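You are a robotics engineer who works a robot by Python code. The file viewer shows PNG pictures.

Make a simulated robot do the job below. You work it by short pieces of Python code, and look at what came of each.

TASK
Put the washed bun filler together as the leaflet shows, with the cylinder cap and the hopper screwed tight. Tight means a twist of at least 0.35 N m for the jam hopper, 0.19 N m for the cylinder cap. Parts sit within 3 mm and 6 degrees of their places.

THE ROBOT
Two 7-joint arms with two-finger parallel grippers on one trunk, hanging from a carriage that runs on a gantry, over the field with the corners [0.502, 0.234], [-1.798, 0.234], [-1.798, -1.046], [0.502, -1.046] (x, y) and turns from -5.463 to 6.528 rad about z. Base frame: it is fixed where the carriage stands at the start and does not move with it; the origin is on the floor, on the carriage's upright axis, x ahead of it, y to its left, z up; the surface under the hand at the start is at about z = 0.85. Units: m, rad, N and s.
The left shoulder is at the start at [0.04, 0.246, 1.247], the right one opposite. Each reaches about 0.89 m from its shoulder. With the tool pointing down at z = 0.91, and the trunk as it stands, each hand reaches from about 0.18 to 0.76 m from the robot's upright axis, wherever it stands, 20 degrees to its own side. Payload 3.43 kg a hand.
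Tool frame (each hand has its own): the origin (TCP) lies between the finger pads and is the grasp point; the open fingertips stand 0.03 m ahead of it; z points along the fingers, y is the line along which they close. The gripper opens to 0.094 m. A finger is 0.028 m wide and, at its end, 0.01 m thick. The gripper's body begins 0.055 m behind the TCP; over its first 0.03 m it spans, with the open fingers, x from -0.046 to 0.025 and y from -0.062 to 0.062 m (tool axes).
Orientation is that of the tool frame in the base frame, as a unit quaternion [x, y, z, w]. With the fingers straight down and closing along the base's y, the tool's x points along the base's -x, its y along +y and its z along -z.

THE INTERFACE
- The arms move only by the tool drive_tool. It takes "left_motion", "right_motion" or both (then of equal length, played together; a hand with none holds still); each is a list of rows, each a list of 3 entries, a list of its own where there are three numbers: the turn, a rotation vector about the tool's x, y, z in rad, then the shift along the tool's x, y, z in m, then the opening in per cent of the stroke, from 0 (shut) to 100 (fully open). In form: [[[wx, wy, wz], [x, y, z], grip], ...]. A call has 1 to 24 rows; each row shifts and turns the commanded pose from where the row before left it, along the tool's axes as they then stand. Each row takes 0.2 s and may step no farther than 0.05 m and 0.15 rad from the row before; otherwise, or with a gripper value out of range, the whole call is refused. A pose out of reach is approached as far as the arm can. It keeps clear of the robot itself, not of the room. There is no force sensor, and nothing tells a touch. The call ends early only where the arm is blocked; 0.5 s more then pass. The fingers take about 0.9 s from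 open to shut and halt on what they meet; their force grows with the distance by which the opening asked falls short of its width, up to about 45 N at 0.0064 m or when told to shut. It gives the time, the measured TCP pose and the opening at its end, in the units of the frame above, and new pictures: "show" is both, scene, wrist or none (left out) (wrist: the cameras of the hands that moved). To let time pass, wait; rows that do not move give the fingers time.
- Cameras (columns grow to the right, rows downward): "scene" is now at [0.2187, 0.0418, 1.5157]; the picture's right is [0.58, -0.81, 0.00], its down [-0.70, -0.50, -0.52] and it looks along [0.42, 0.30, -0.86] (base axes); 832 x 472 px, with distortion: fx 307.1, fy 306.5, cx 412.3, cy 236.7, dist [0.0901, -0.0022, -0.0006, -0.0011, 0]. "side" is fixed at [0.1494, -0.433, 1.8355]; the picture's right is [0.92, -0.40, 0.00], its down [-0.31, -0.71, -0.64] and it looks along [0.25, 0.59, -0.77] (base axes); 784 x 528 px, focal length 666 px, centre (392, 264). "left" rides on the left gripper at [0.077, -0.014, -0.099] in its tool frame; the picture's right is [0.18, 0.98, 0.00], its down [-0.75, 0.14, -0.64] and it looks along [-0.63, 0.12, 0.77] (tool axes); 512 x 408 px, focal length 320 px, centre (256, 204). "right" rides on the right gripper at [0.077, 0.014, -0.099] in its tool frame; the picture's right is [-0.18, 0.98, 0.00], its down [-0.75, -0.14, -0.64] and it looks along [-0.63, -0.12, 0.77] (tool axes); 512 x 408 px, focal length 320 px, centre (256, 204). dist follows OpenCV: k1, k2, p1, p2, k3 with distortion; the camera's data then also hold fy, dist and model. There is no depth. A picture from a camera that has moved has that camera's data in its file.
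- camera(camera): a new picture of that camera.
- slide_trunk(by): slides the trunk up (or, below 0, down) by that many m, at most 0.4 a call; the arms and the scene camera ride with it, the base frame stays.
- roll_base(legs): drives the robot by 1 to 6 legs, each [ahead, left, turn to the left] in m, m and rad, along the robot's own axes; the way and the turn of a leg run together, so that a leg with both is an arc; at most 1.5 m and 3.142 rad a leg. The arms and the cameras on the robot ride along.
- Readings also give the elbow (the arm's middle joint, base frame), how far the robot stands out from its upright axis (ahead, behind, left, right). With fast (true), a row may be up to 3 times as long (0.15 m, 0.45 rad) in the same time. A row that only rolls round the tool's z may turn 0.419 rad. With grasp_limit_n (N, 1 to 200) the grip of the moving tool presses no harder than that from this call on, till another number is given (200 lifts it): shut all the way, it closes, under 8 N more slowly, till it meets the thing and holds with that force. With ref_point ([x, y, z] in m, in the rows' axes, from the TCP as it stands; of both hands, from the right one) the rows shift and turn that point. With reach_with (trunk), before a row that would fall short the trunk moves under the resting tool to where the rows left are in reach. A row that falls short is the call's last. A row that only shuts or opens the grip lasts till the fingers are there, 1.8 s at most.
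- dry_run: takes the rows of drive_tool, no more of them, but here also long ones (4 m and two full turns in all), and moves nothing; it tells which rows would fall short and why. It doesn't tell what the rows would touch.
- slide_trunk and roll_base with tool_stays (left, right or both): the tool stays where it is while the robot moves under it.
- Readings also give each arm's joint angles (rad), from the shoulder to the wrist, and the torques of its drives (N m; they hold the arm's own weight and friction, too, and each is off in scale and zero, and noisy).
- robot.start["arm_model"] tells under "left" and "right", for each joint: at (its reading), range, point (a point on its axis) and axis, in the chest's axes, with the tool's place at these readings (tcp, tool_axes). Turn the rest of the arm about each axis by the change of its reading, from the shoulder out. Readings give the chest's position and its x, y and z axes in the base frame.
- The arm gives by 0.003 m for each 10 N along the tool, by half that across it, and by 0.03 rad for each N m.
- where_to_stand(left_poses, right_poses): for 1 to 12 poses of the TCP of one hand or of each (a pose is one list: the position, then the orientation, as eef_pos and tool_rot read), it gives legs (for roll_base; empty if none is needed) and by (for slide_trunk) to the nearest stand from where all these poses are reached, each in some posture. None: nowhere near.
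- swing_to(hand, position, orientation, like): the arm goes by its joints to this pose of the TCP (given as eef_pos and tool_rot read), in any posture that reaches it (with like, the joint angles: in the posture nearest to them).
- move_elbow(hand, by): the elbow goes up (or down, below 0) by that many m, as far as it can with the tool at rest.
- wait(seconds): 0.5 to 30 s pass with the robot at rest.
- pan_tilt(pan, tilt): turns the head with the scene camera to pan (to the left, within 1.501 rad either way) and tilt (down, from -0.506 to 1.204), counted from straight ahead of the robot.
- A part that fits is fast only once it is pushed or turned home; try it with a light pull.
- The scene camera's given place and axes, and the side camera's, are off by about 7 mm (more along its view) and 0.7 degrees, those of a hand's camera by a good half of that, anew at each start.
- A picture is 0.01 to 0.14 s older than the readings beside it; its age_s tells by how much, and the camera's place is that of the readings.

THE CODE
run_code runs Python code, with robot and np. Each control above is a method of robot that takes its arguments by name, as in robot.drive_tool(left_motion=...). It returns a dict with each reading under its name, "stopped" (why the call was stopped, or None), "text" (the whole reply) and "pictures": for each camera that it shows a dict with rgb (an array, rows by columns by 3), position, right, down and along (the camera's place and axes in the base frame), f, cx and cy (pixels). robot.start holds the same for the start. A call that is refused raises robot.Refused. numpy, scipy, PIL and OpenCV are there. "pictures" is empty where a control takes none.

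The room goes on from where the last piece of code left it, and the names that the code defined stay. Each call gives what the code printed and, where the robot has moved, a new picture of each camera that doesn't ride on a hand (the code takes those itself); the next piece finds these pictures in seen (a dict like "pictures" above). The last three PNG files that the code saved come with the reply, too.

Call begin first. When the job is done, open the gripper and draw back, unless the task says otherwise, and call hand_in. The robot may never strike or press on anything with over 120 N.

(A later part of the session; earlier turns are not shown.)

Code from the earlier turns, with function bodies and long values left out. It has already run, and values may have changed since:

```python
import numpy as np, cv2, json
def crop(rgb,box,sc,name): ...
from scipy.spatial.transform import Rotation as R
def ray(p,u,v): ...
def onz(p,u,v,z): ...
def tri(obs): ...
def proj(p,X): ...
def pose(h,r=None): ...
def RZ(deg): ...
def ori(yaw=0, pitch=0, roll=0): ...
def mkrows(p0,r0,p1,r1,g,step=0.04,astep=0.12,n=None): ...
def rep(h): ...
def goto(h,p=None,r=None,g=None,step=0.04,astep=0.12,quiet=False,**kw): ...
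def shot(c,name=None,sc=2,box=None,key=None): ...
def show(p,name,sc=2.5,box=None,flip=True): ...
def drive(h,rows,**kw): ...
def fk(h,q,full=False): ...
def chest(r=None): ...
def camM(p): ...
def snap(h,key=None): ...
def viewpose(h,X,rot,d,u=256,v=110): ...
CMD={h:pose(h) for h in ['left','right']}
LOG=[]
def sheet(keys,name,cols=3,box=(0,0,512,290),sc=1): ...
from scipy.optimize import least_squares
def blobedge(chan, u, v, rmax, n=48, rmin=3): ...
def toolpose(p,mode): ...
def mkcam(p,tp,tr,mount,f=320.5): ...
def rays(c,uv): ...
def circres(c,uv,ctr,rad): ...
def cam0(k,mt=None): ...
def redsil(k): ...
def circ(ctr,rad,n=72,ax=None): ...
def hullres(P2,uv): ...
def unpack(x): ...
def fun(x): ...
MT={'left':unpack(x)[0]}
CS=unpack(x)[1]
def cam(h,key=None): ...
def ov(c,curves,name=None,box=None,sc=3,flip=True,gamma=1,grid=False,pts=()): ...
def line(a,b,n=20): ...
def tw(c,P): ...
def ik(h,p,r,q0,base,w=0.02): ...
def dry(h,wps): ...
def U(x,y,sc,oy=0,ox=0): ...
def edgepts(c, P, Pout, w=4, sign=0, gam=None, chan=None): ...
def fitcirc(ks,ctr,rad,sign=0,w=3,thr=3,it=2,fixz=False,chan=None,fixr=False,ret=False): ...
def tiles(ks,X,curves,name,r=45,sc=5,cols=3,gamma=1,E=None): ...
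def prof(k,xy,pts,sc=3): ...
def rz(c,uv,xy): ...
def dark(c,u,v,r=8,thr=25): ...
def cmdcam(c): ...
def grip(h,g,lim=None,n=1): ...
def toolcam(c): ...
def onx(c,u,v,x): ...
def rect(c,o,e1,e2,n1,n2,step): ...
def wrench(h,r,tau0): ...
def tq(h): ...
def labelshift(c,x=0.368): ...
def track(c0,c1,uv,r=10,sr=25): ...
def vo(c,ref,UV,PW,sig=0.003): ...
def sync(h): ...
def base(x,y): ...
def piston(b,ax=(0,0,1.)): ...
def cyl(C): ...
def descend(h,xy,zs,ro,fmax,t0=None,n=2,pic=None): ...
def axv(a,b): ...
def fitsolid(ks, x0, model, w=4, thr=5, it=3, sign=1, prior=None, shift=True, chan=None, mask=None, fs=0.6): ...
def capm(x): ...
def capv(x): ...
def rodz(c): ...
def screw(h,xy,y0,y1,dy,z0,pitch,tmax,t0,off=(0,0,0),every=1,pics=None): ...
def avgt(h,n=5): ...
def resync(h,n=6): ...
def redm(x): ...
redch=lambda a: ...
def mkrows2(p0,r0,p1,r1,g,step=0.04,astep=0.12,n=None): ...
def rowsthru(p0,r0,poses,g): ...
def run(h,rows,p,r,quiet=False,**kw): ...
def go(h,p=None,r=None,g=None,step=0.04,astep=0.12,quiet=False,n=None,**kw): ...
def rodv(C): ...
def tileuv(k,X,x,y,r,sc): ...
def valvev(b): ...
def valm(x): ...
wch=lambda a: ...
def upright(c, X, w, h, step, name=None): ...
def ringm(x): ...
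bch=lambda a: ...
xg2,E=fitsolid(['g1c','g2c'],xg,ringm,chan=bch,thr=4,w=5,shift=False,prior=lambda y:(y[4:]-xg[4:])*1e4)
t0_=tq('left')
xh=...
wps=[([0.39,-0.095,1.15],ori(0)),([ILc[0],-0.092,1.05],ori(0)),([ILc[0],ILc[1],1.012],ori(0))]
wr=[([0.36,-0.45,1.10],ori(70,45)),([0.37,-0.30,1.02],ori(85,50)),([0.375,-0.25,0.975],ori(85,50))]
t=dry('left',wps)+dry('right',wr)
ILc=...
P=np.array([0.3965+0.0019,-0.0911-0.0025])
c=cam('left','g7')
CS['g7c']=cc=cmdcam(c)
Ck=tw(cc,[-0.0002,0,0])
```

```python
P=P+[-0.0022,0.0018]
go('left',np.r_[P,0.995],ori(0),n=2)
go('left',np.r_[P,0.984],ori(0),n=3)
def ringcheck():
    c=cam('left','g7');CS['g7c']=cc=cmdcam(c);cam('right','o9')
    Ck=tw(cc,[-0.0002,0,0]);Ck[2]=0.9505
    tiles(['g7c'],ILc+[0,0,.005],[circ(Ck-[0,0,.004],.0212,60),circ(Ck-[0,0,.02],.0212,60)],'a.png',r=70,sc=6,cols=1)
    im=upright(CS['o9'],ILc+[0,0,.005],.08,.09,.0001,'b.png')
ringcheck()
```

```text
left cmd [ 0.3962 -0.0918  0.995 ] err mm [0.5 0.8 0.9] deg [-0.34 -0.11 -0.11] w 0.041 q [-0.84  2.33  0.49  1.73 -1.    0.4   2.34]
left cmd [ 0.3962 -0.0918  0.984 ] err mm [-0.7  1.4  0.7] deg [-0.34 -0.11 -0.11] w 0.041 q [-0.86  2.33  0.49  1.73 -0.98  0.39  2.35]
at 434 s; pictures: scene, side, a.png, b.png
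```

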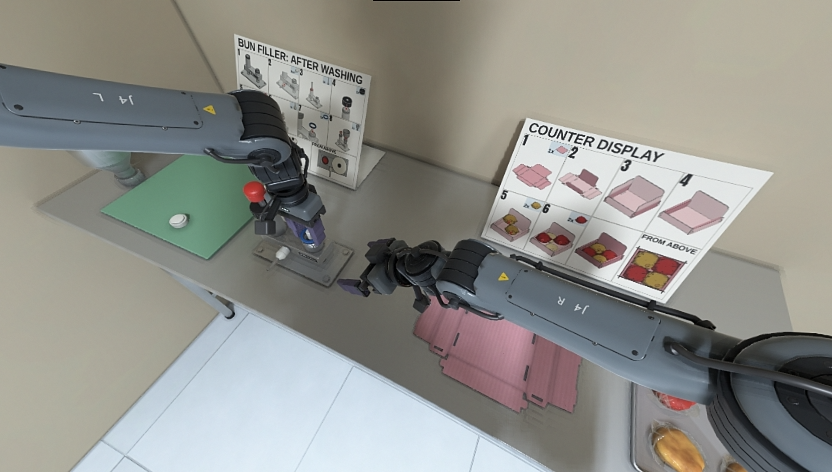

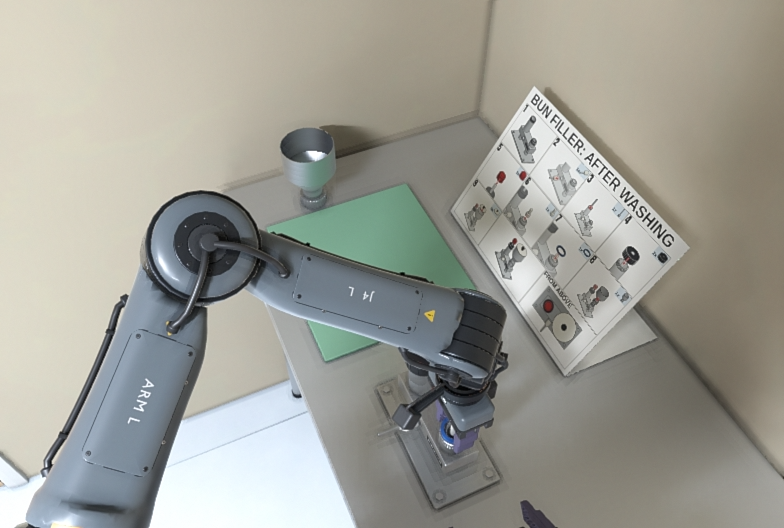

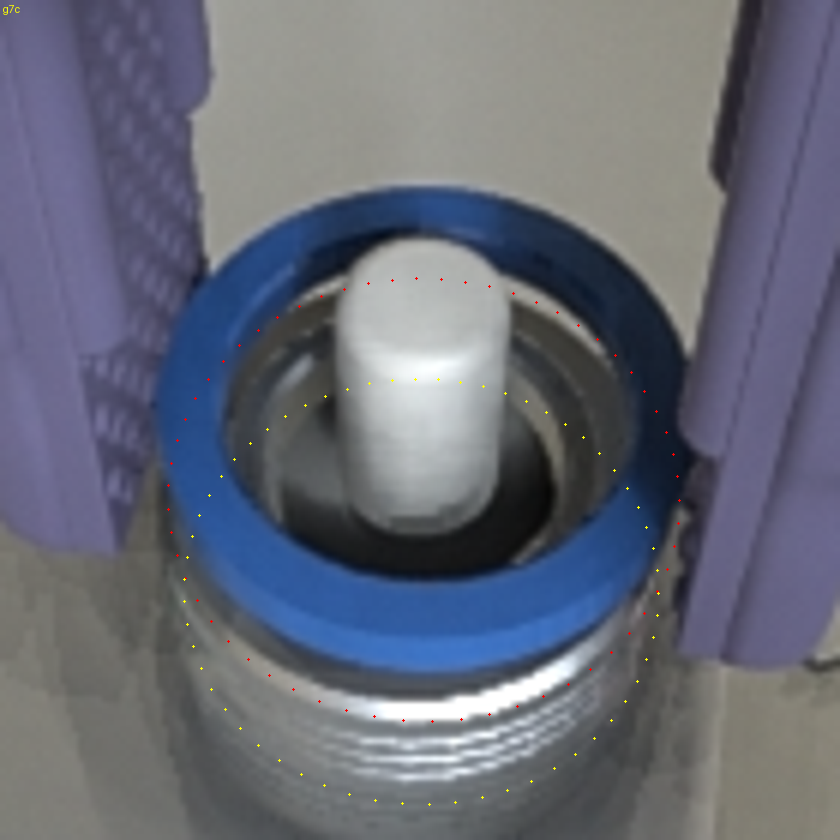

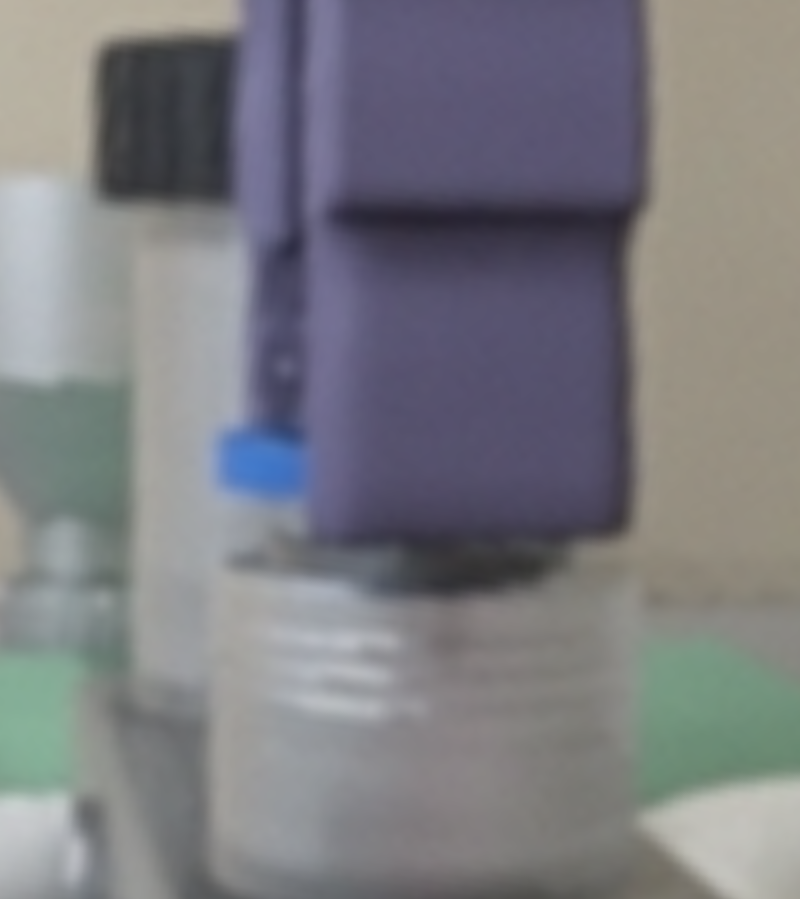

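```python
t0_=tq('left');P=P+[0,0.0002]
z=descend('left',P,[0.982,0.980,0.9785,0.977,0.9755,0.974],ori(0),3,t0_)
ringcheck()
```

```text
z 0.9820 err [-0.6  0.1  0.9] rot [-0.34 -0.11 -0.11] F [ 0.8  0.1 -0.7] M [-0.06  0.18  0.02] t7 0.02 w 0.041 
z 0.9800 err [ 0.4  1.  -0.2] rot [-0.34 -0.11 -0.11] F [ 1.2  1.3 -0.2] M [-0.26  0.33 -0.09] t7 -0.09 w 0.041 
z 0.9785 err [0.8 0.9 1.1] rot [-0.23 -0.11 -0.11] F [ 1.2  0.  -0. ] M [ 0.03  0.35 -0.05] t7 -0.05 w 0.041 
z 0.9770 err [1.  1.2 2.3] rot [-0.23 -0.11 -0.11] F [ 3.4  1.3 -5.5] M [-0.23  0.52 -0.02] t7 -0.02 w 0.0409
at 436 s; pictures: scene, side, a.png, b.png
```

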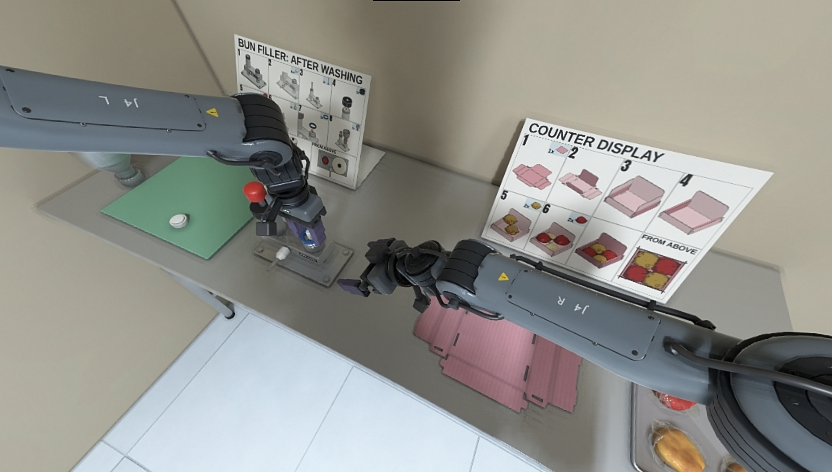

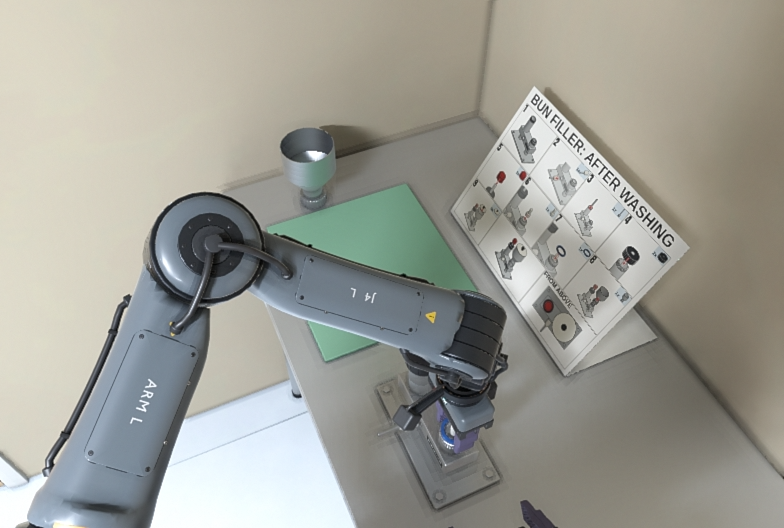

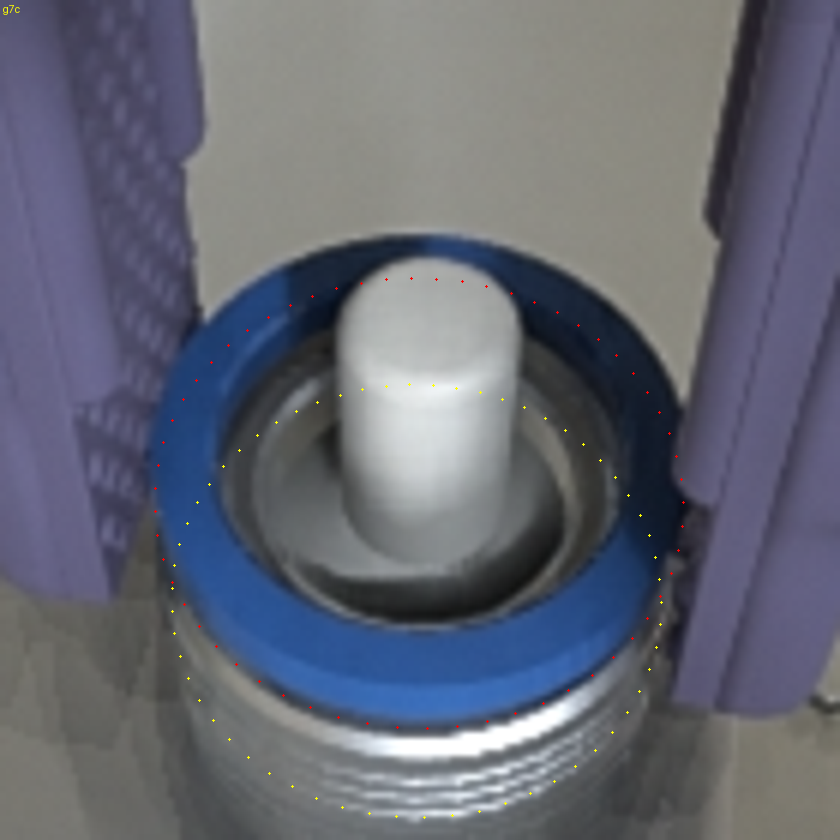

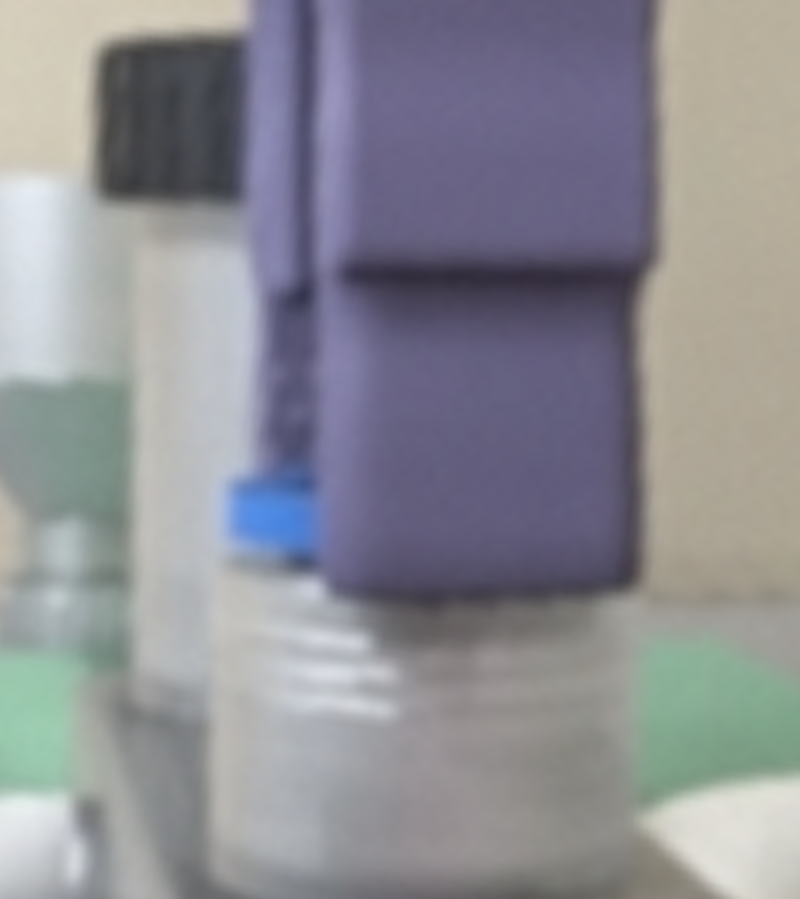

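```python
P=P+[-0.0008,0]
go('left',np.r_[P,0.9782],ori(0),n=2)
grip('left',54,n=2)
go('left',np.r_[P,1.02],ori(0),step=0.012)
c=cam('left','g8');CS['g8c']=cmdcam(c);cam('right','o10')
tiles(['g8c'],ILc+[0,0,.005],[],'a.png',r=55,sc=7.5,cols=1)
im=upright(CS['o10'],ILc+[0,0,.005],.08,.09,.0001,'b.png')
```

```text
left cmd [ 0.3954 -0.0916  0.9782] err mm [1.9 1.3 1.6] deg [-0.34 -0.34 -0.11] w 0.0409 q [-0.87  2.33  0.49  1.72 -0.97  0.38  2.35]
grip left 0.051 tq [18.18, 8.67, 6.71, -4.36, 0.04, 0.07, -0.05]
left cmd [ 0.3954 -0.0916  1.02  ] err mm [-0.   1.4  0.9] deg [-0.46 -0.23 -0.11] w 0.051 q [-0.78  2.33  0.49  1.74 -1.04  0.44  2.33]
at 439 s; pictures: scene, side, a.png, b.png
```

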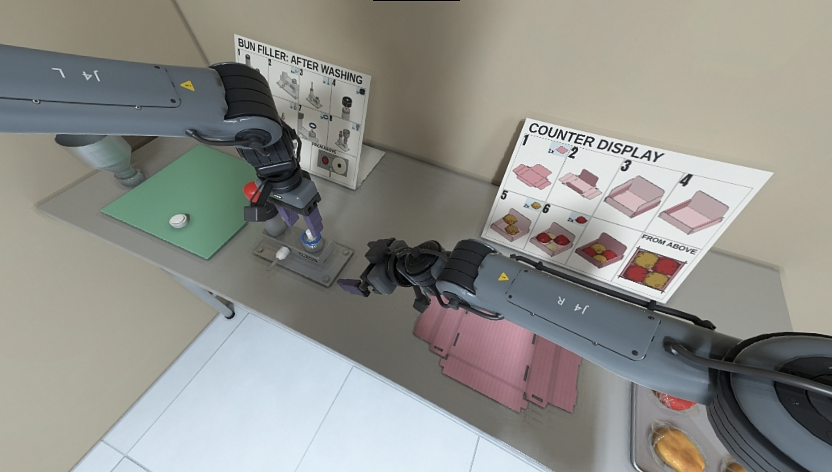

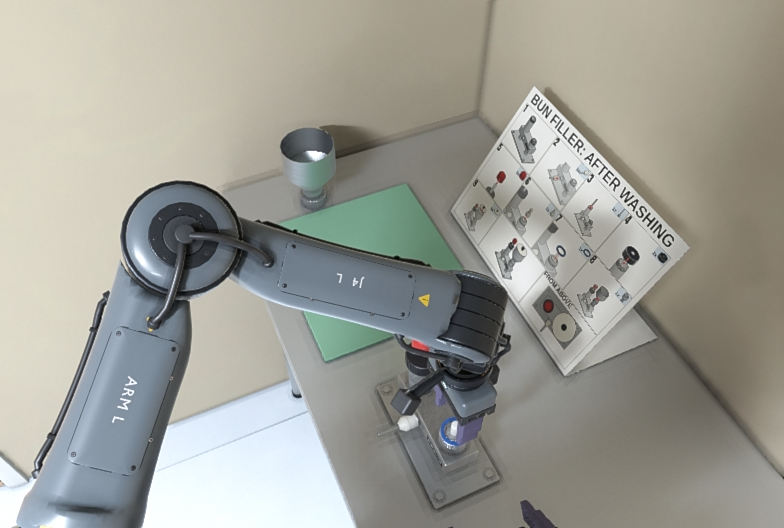

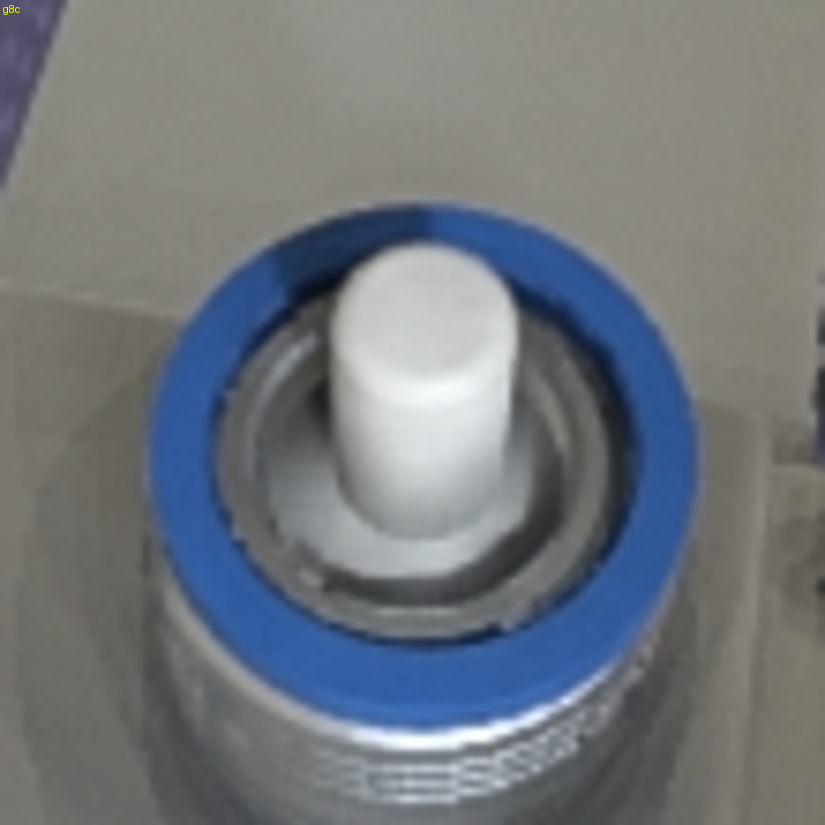

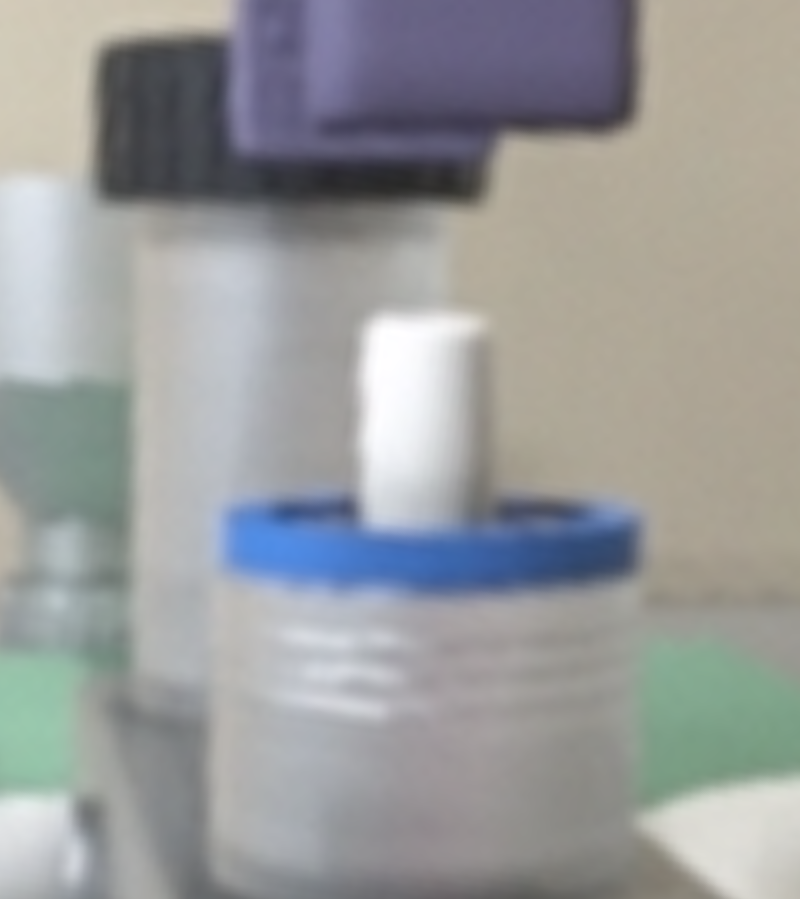

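```python
go('right',[0.37,-0.36,1.05],ori(85,50));go('right',[0.33,-0.72,1.19],ori(30,15))
go('left',[0.39,-0.095,1.15],ori(0));go('left',[0.37,0.0,1.16],ori(0))
base(-0.10,-0.07)
HP=np.array([0.3946,0.5246,0.999])
wps=[([0.37,0.47,1.14],ori(-10)),([0.375,0.51,1.11],ori(0,-10))]
t=dry('left',wps);print(t)
if 'every row' in t:
    go('left',*wps[0],g=100);c=cam('left','h1');CS['h1c']=cmdcam(c)
    go('left',*wps[1]);c=cam('left','h2');CS['h2c']=cmdcam(c)
    def hopv(T): return [circ(T,.051,60),circ(T-[0,0,.058],.051,60),circ(T-[0,0,.149],.027,40)]
    ov(CS['h1c'],hopv(HP),'a.png');ov(CS['h2c'],hopv(HP),'b.png')
```

```text
right cmd [ 0.37 -0.36  1.05] err mm [0.2 2.8 0.3] deg [ 0.15 -0.22 -0.1 ] w 0.0937 q [ 1.86  0.31 -2.02  1.8  -0.27  0.14  1.7 ]
right cmd [ 0.33 -0.72  1.19] err mm [-1.1  2.6  0.8] deg [ 0.08 -0.21  0.06] w 0.0937 q [ 2.58  0.87 -2.13  2.15 -1.23  0.49  2.3 ]
left cmd [ 0.39  -0.095  1.15 ] err mm [-1.6  0.5  0.1] deg [-0.46 -0.23 -0.11] w 0.051 q [-0.53  2.4   0.5   1.7  -1.24  0.66  2.24]
left cmd [0.37 0.   1.16] err mm [ 1.2  3.1 -0.8] deg [-0.57 -0.11 -0.23] w 0.051 q [-0.42  2.35  0.27  1.57 -1.27  0.7   1.97]
base [-0.0984, -0.0628, 1.2417] [1.0, 0.0007, 0.0001] left [0.3698 0.4311 1.16  ] elbow [0.0695, 0.4163, 1.4525]
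every row is in reach
left cmd [0.37 0.47 1.14] err mm [-0.6 -0.8 -1.5] deg [-0.38 -0.43  0.13] w 0.0934 q [-0.45  2.34  0.19  1.51 -1.21  0.7   1.72]
left cmd [0.375 0.51  1.11 ] err mm [-1.6 -2.4 -0.6] deg [-0.67 -0.13  0.29] w 0.0934 q [-0.71  2.46  0.12  1.22 -1.26  0.9   1.69]
at 450 s; pictures: scene, side, a.png, b.png
```

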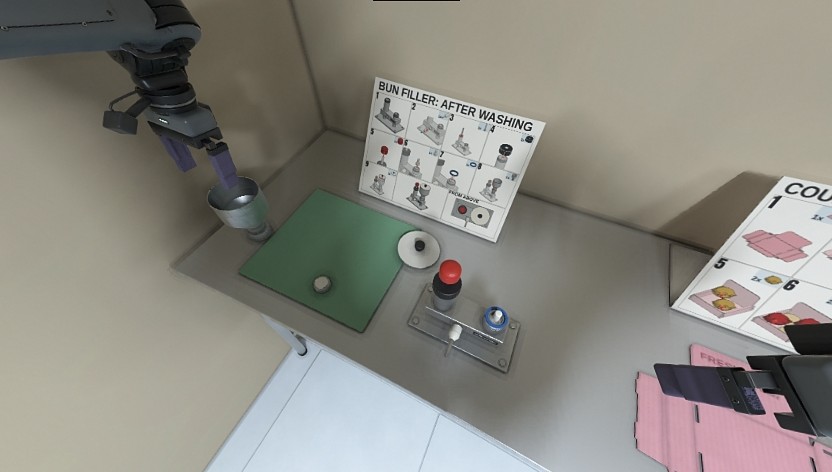

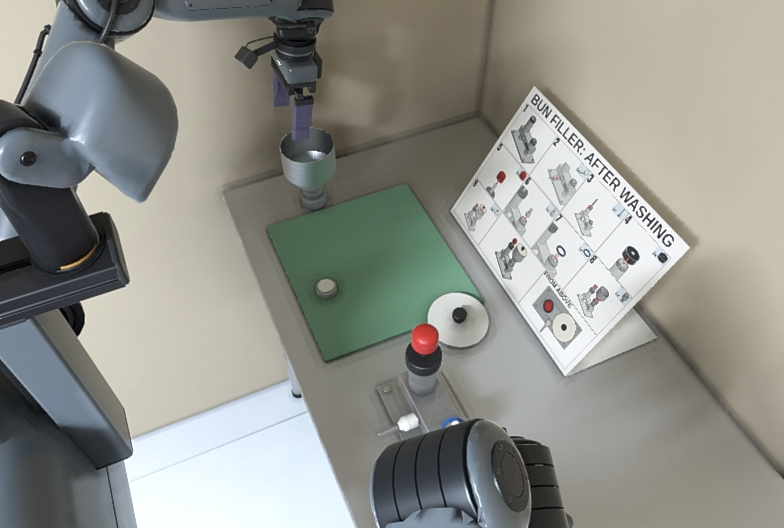

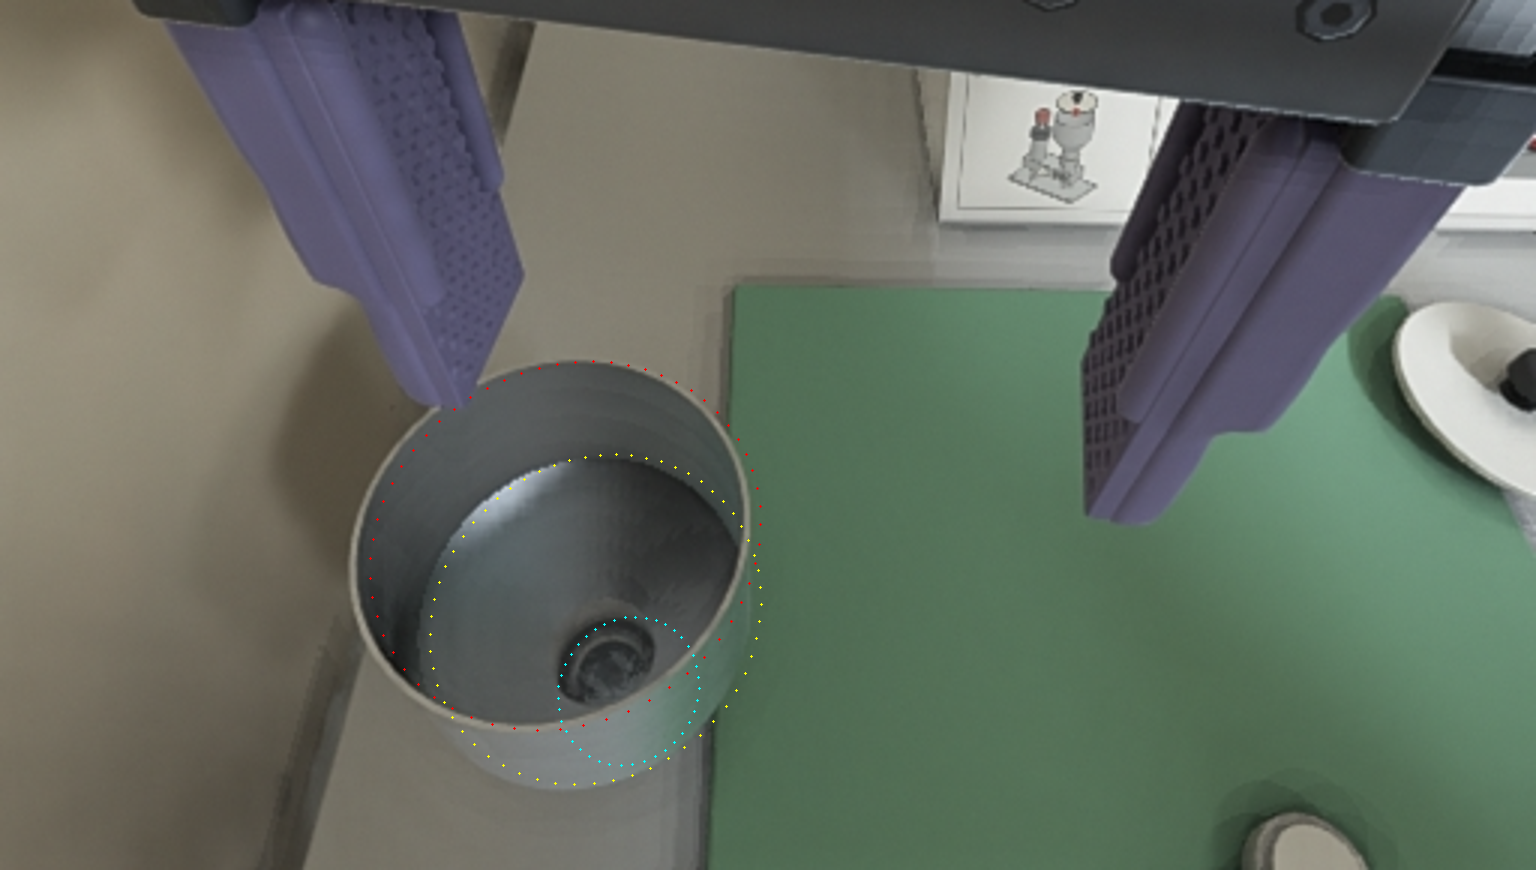

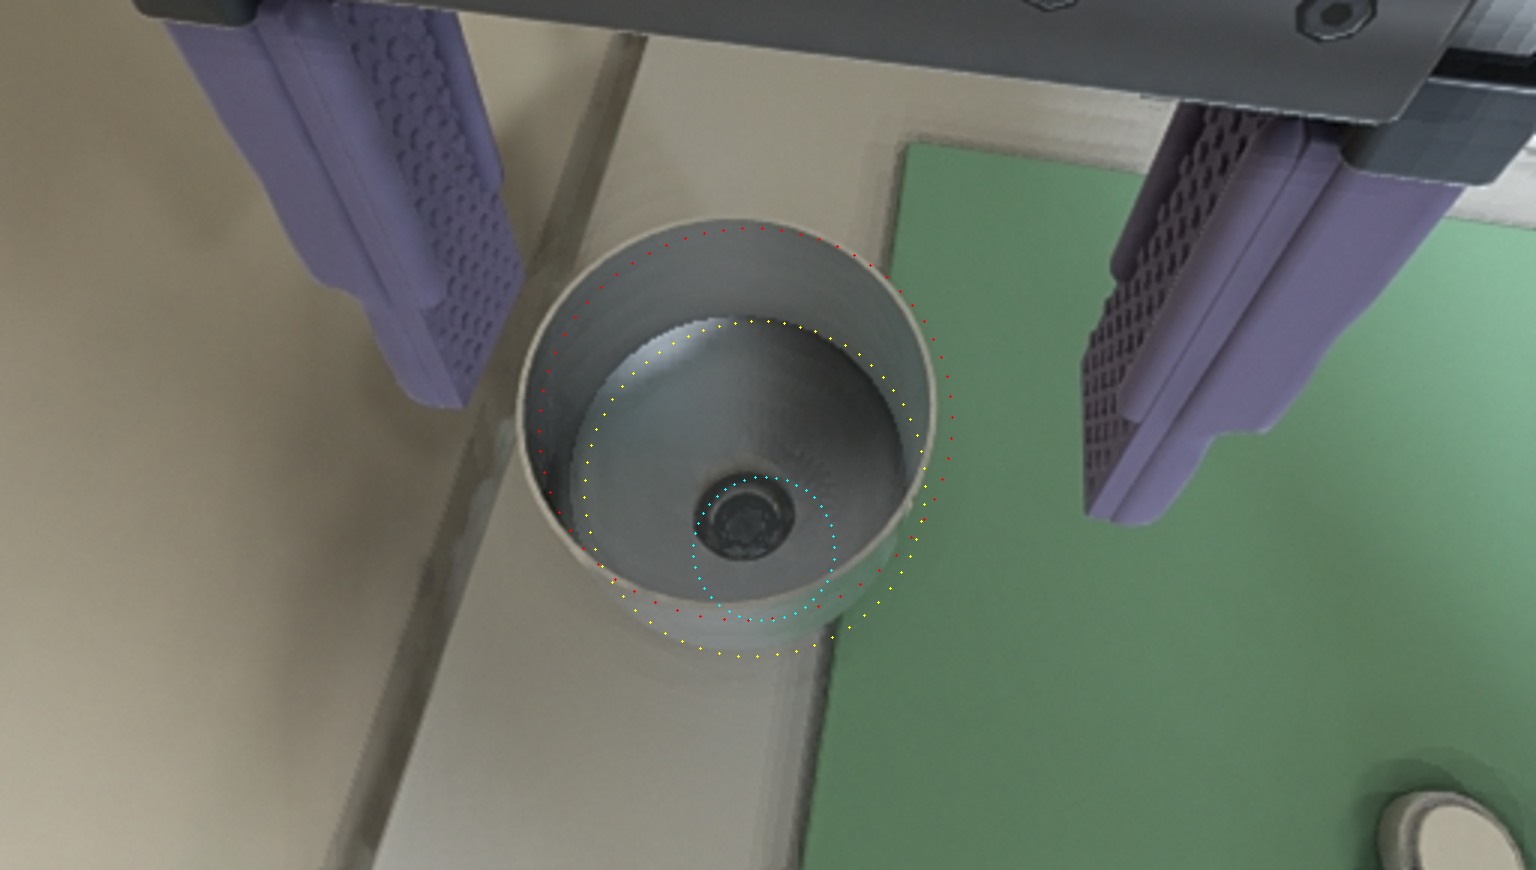

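```python
def resync(h,n=3):
    L=[l for l in LOG if l[0]==h][-n:]
    d=np.mean([(l[3]+l[5])/2-l[1] for l in L],0)
    dr=np.mean([((l[4]*l[2].inv()).as_rotvec()+(l[6]*l[2].inv()).as_rotvec())/2 for l in L],0)
    CMD[h]=(CMD[h][0]+d,R.from_rotvec(dr)*CMD[h][1]);print('resync',np.round(d*1e3,1),np.round(np.degrees(dr),2))
resync('left',2)
x=fitcirc(['h1','h2'],np.array([0.3965,0.5275,0.999]),0.0498,sign=1,w=5,it=3)
HP=x[:3].copy();Rh=ori(-20);OFF=np.array([0,0.0497,0])
Ph=HP-Rh.apply(OFF)
go('left',np.r_[Ph[:2],1.09],Rh,g=35)
go('left',np.r_[Ph[:2],1.045],Rh,step=0.015)
c=cam('left','h3');CS['h3c']=cmdcam(c)
x3,E=fitcirc(['h3c'],HP,x[3],sign=1,w=5,it=3,fixr=True,ret=True)
ov(CS['h3c'],hopv(x3[:3]),'a.png',pts=E['h3c'])
```

```text
resync [-1.1 -1.6 -1.1] [-0.49 -0.3   0.19]
circle [0.395  0.5264 1.     0.0502] rms 0.55 97
left cmd [0.378  0.4797 1.09  ] err mm [ 1.8 -1.1  1.3] deg [ 0.24  0.07 -0.04] w 0.0787 q [-0.55  2.32  0.18  1.5  -1.1   0.65  1.59]
left cmd [0.378  0.4797 1.045 ] err mm [ 1.2  0.2 -0.8] deg [-0.1   0.13 -0.04] w 0.0555 q [-0.63  2.27  0.19  1.51 -1.03  0.58  1.62]
circle [0.3949 0.5267 1.0006 0.0502] rms 0.5 43
at 454 s; pictures: scene, side, a.png
```

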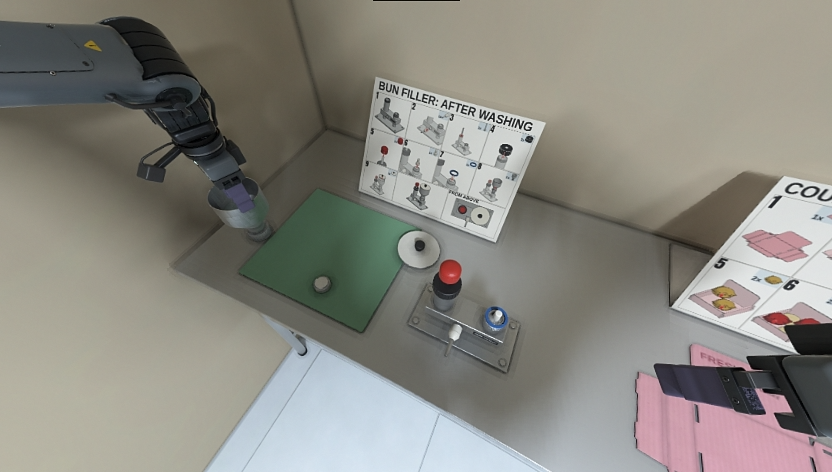

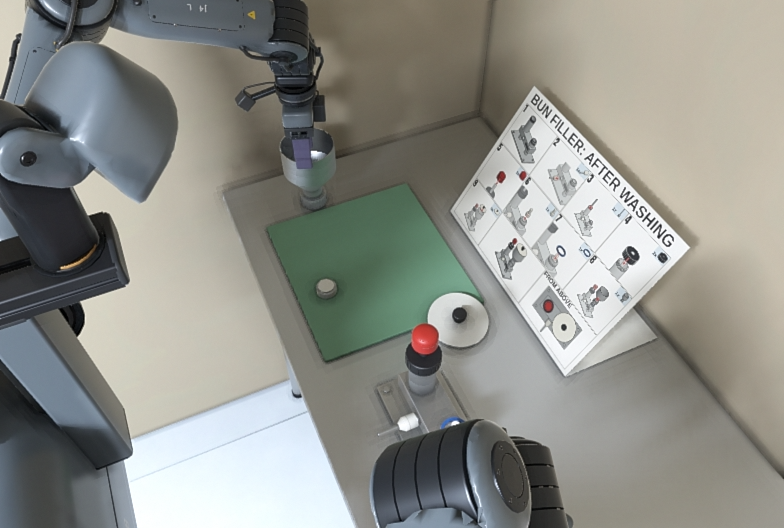

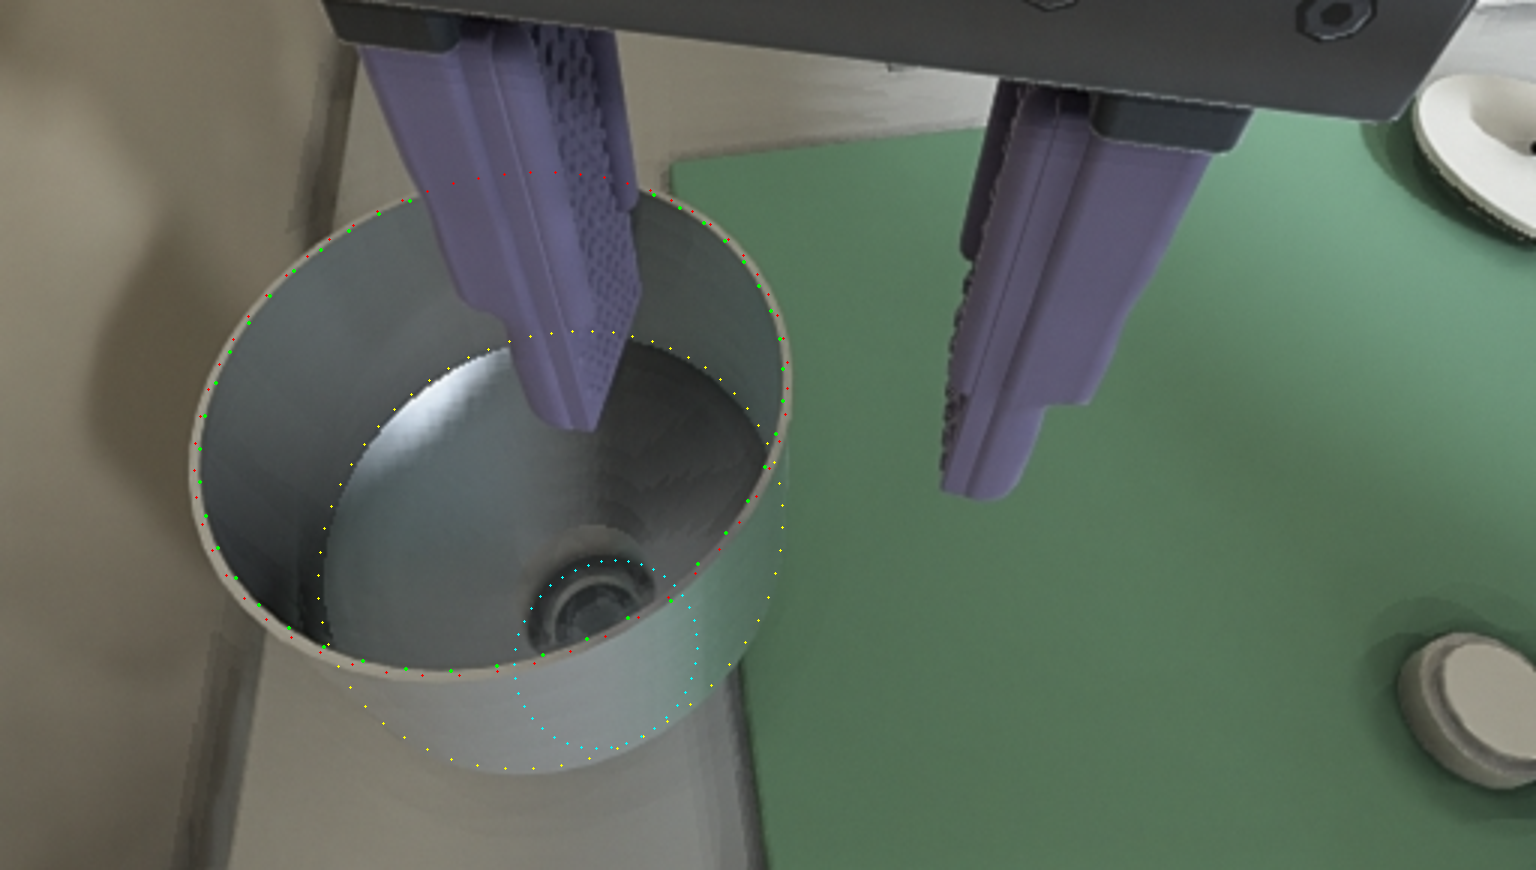

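```python
OFF=np.array([0,0.050,0]);Ph=x3[:3]-Rh.apply(OFF)
grip('left',26,40,2)
go('left',np.r_[Ph[:2],1.02],Rh,step=0.012)
go('left',np.r_[Ph[:2],0.995],Rh,step=0.012)
grip('left',10,n=2)
c=cam('left','h4');CS['h4t']=mkcam(c,np.array([0,0,1.0]),ori(),MT['left'])
def rimfit(k,x0=None):
    CS[k+'t']=mkcam(CS[k],np.array([0,0,1.0]),ori(),MT['left'])
    return fitcirc([k+'t'],np.array([0,0.05,1.0056]) if x0 is None else x0,0.0502,sign=1,w=4,it=3,fixr=True,ret=True,thr=6)
x4,E=rimfit('h4');ov(CS['h4t'],hopv(x4[:3]),'a.png',pts=E['h4t'])
print(tq('left'))
```

```text
grip left 0.0246 tq [16.52, 13.54, 6.32, -5.58, -0.01, -0.05, -0.06]
left cmd [0.3779 0.4797 1.02  ] err mm [0.6 0.3 0.5] deg [-0.08  0.24 -0.04] w 0.0246 q [-0.68  2.26  0.2   1.52 -1.    0.55  1.64]
left cmd [0.3779 0.4797 0.995 ] err mm [ 0.3  0.  -0.5] deg [-0.1   0.13 -0.04] w 0.0246 q [-0.74  2.24  0.22  1.51 -0.96  0.51  1.66]
grip left 0.0098 tq [16.57, 12.25, 5.85, -4.75, 0.0, 0.08, -0.03]
circle [-0.0008  0.0489  1.0052  0.0502] rms 1.3 39
[16.57 12.25  5.85 -4.75  0.    0.08 -0.03]
at 458 s; pictures: scene, side, a.png
```

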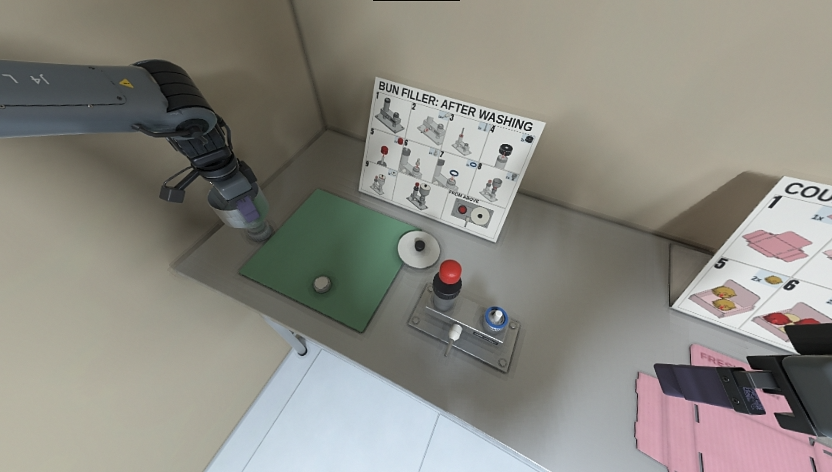

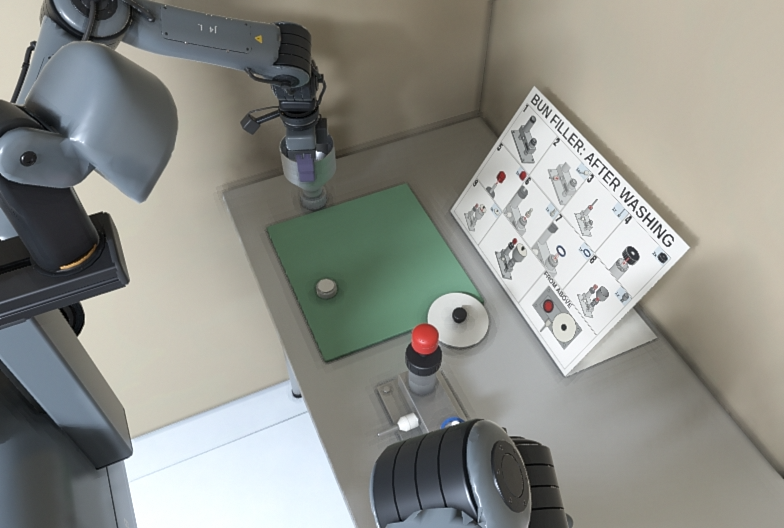

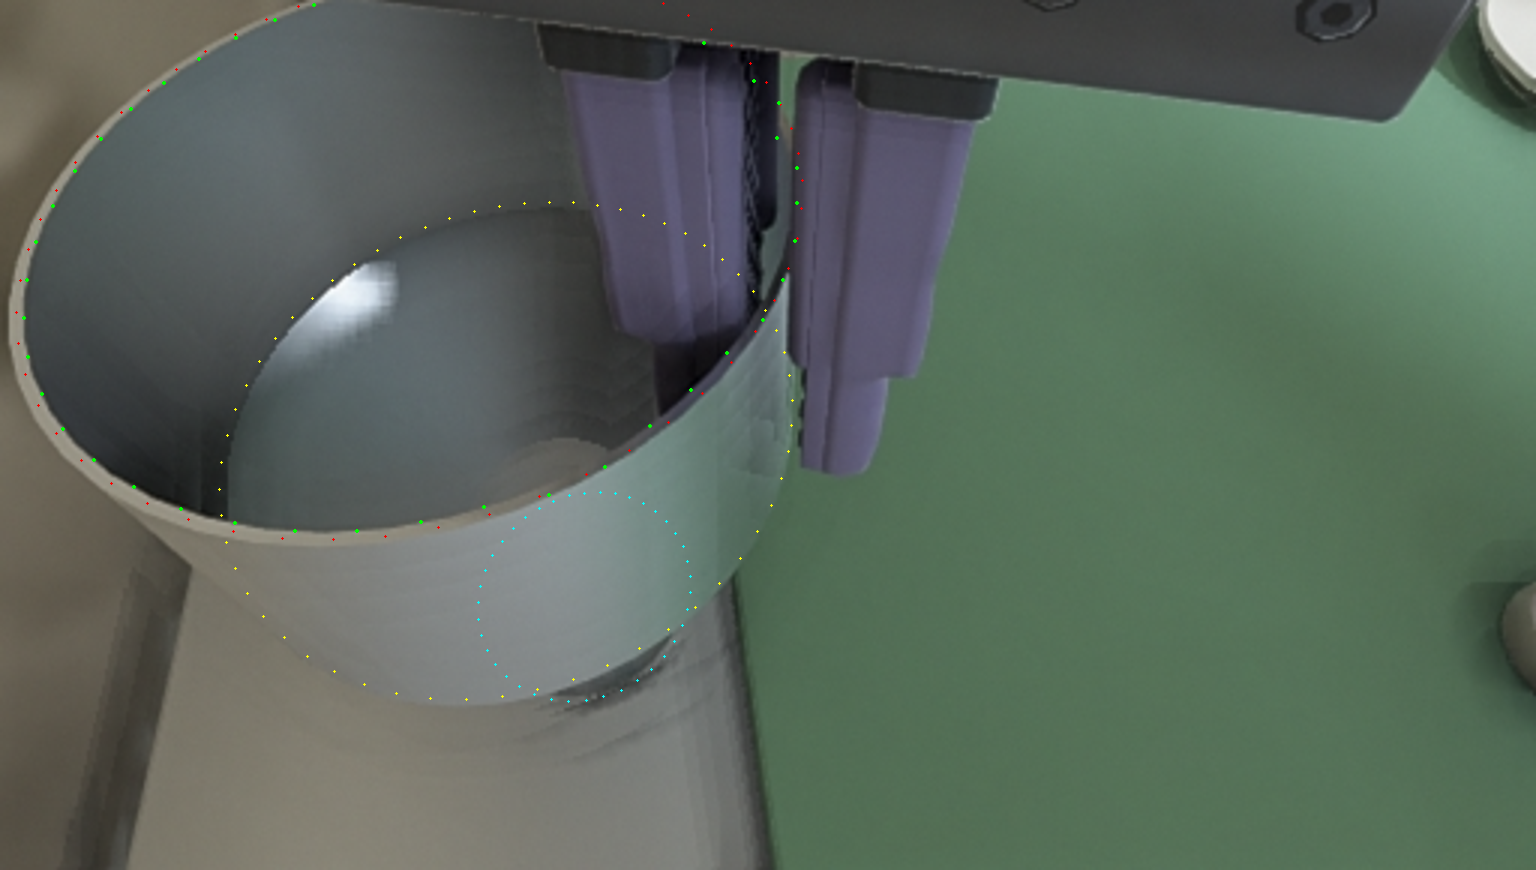

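```python
Ph=Ph+Rh.apply([0.0008,-0.001,0])*[1,1,0]
go('left',np.r_[Ph[:2],0.995],Rh,n=2);th0=tq('left')
grip('left',0,200,3)
cam('left','h5')
descend('left',Ph,[0.998,1.003,1.012,1.025],Rh,99,th0)
cam('left','h6')
def hopm(x,part='rim'):
    ax=axv(x[3],x[4]);return x[:3],ax
def hopfit(k,x0=None):
    c=CS[k+'t']=mkcam(CS[k],np.array([0,0,1.0]),ori(),MT['left']);x=np.array([0,0.05,1.005,0,0]) if x0 is None else x0.copy()
    for it in range(3):
        ax=axv(*x[3:]);e1,s1=edgepts(c,circ(x[:3],.0502,90,ax),circ(x[:3],.0512,90,ax),3,1);m1=(s1>6)&(e1[:,0]>285)&(e1[:,1]<275)&(e1[:,0]<508)
        b=x[:3]-ax*.0585;e2,s2=edgepts(c,circ(b,.0518,120,ax),circ(b,.053,120,ax),3,0);m2=(s2>2)&(e2[:,1]<100)&(e2[:,0]>262)&(e2[:,0]<440)
        def f(y):
            a=axv(*y[3:]);return np.r_[hullres(proj(c,circ(y[:3],.0502,200,a)),e1[m1]),hullres(proj(c,circ(y[:3]-a*.0585,.0518,200,a)),e2[m2])]
        so=least_squares(f,x,x_scale=.001,loss='soft_l1',f_scale=.5);x=so.x
    print(k,x[:3],'tilt deg',np.round(np.degrees(x[3:]),2),'collar',x[:3]-axv(*x[3:])*.15,np.median(np.abs(so.fun)).round(2));return x,np.vstack([e1[m1],e2[m2]])
for k in ['h4','h5','h6']:xh,E=hopfit(k)
ax=axv(*xh[3:]);ov(CS['h6t'],[circ(xh[:3],.0502,60,ax),circ(xh[:3]-ax*.0585,.0518,60,ax),circ(xh[:3]-ax*.15,.027,40,ax)],'a.png',pts=E)
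```

```text
left cmd [0.3768 0.4791 0.995 ] err mm [ 1.   0.5 -0.3] deg [-0.1   0.13 -0.04] w 0.0098 q [-0.73  2.24  0.21  1.52 -0.96  0.51  1.66]
grip left 0.0057 tq [16.77, 12.07, 5.91, -4.65, -0.06, 0.18, -0.02]
z 0.9980 err [-0.1  0.2 -1.4] rot [-0.3   0.28 -0.15] F [ 1.8 -0.   3.6] M [0.27 0.15 0.01] t7 0.01 w 0.0057 
z 1.0030 err [ 0.2  0.1 -0.5] rot [ 0.13  0.09 -0.04] F [ 1.8 -0.3  3. ] M [ 0.29  0.26 -0.01] t7 -0.01 w 0.0057 
z 1.0120 err [ 1.  -0.4 -0.1] rot [ 0.11 -0.02 -0.04] F [1.7 0.1 3.2] M [ 0.12  0.31 -0.01] t7 -0.01 w 0.0057 
z 1.0250 err [ 1.  -0.6 -1. ] rot [ 0.13  0.09 -0.04] F [2.9 1.7 3.8] M [-0.14  0.53 -0.04] t7 -0.04 w 0.0057 
h4 [-0.0008  0.0492  1.0051] tilt deg [0.01 0.11] collar [-0.0008  0.049   0.8551] 0.14
h5 [-0.0025  0.048   1.0049] tilt deg [-0.39 -0.69] collar [-0.0015  0.0498  0.8549] 0.1
h6 [-0.0026  0.048   1.005 ] tilt deg [-0.55  0.08] collar [-0.0012  0.0478  0.855 ] 0.12
at 463 s; pictures: scene, side, a.png
```

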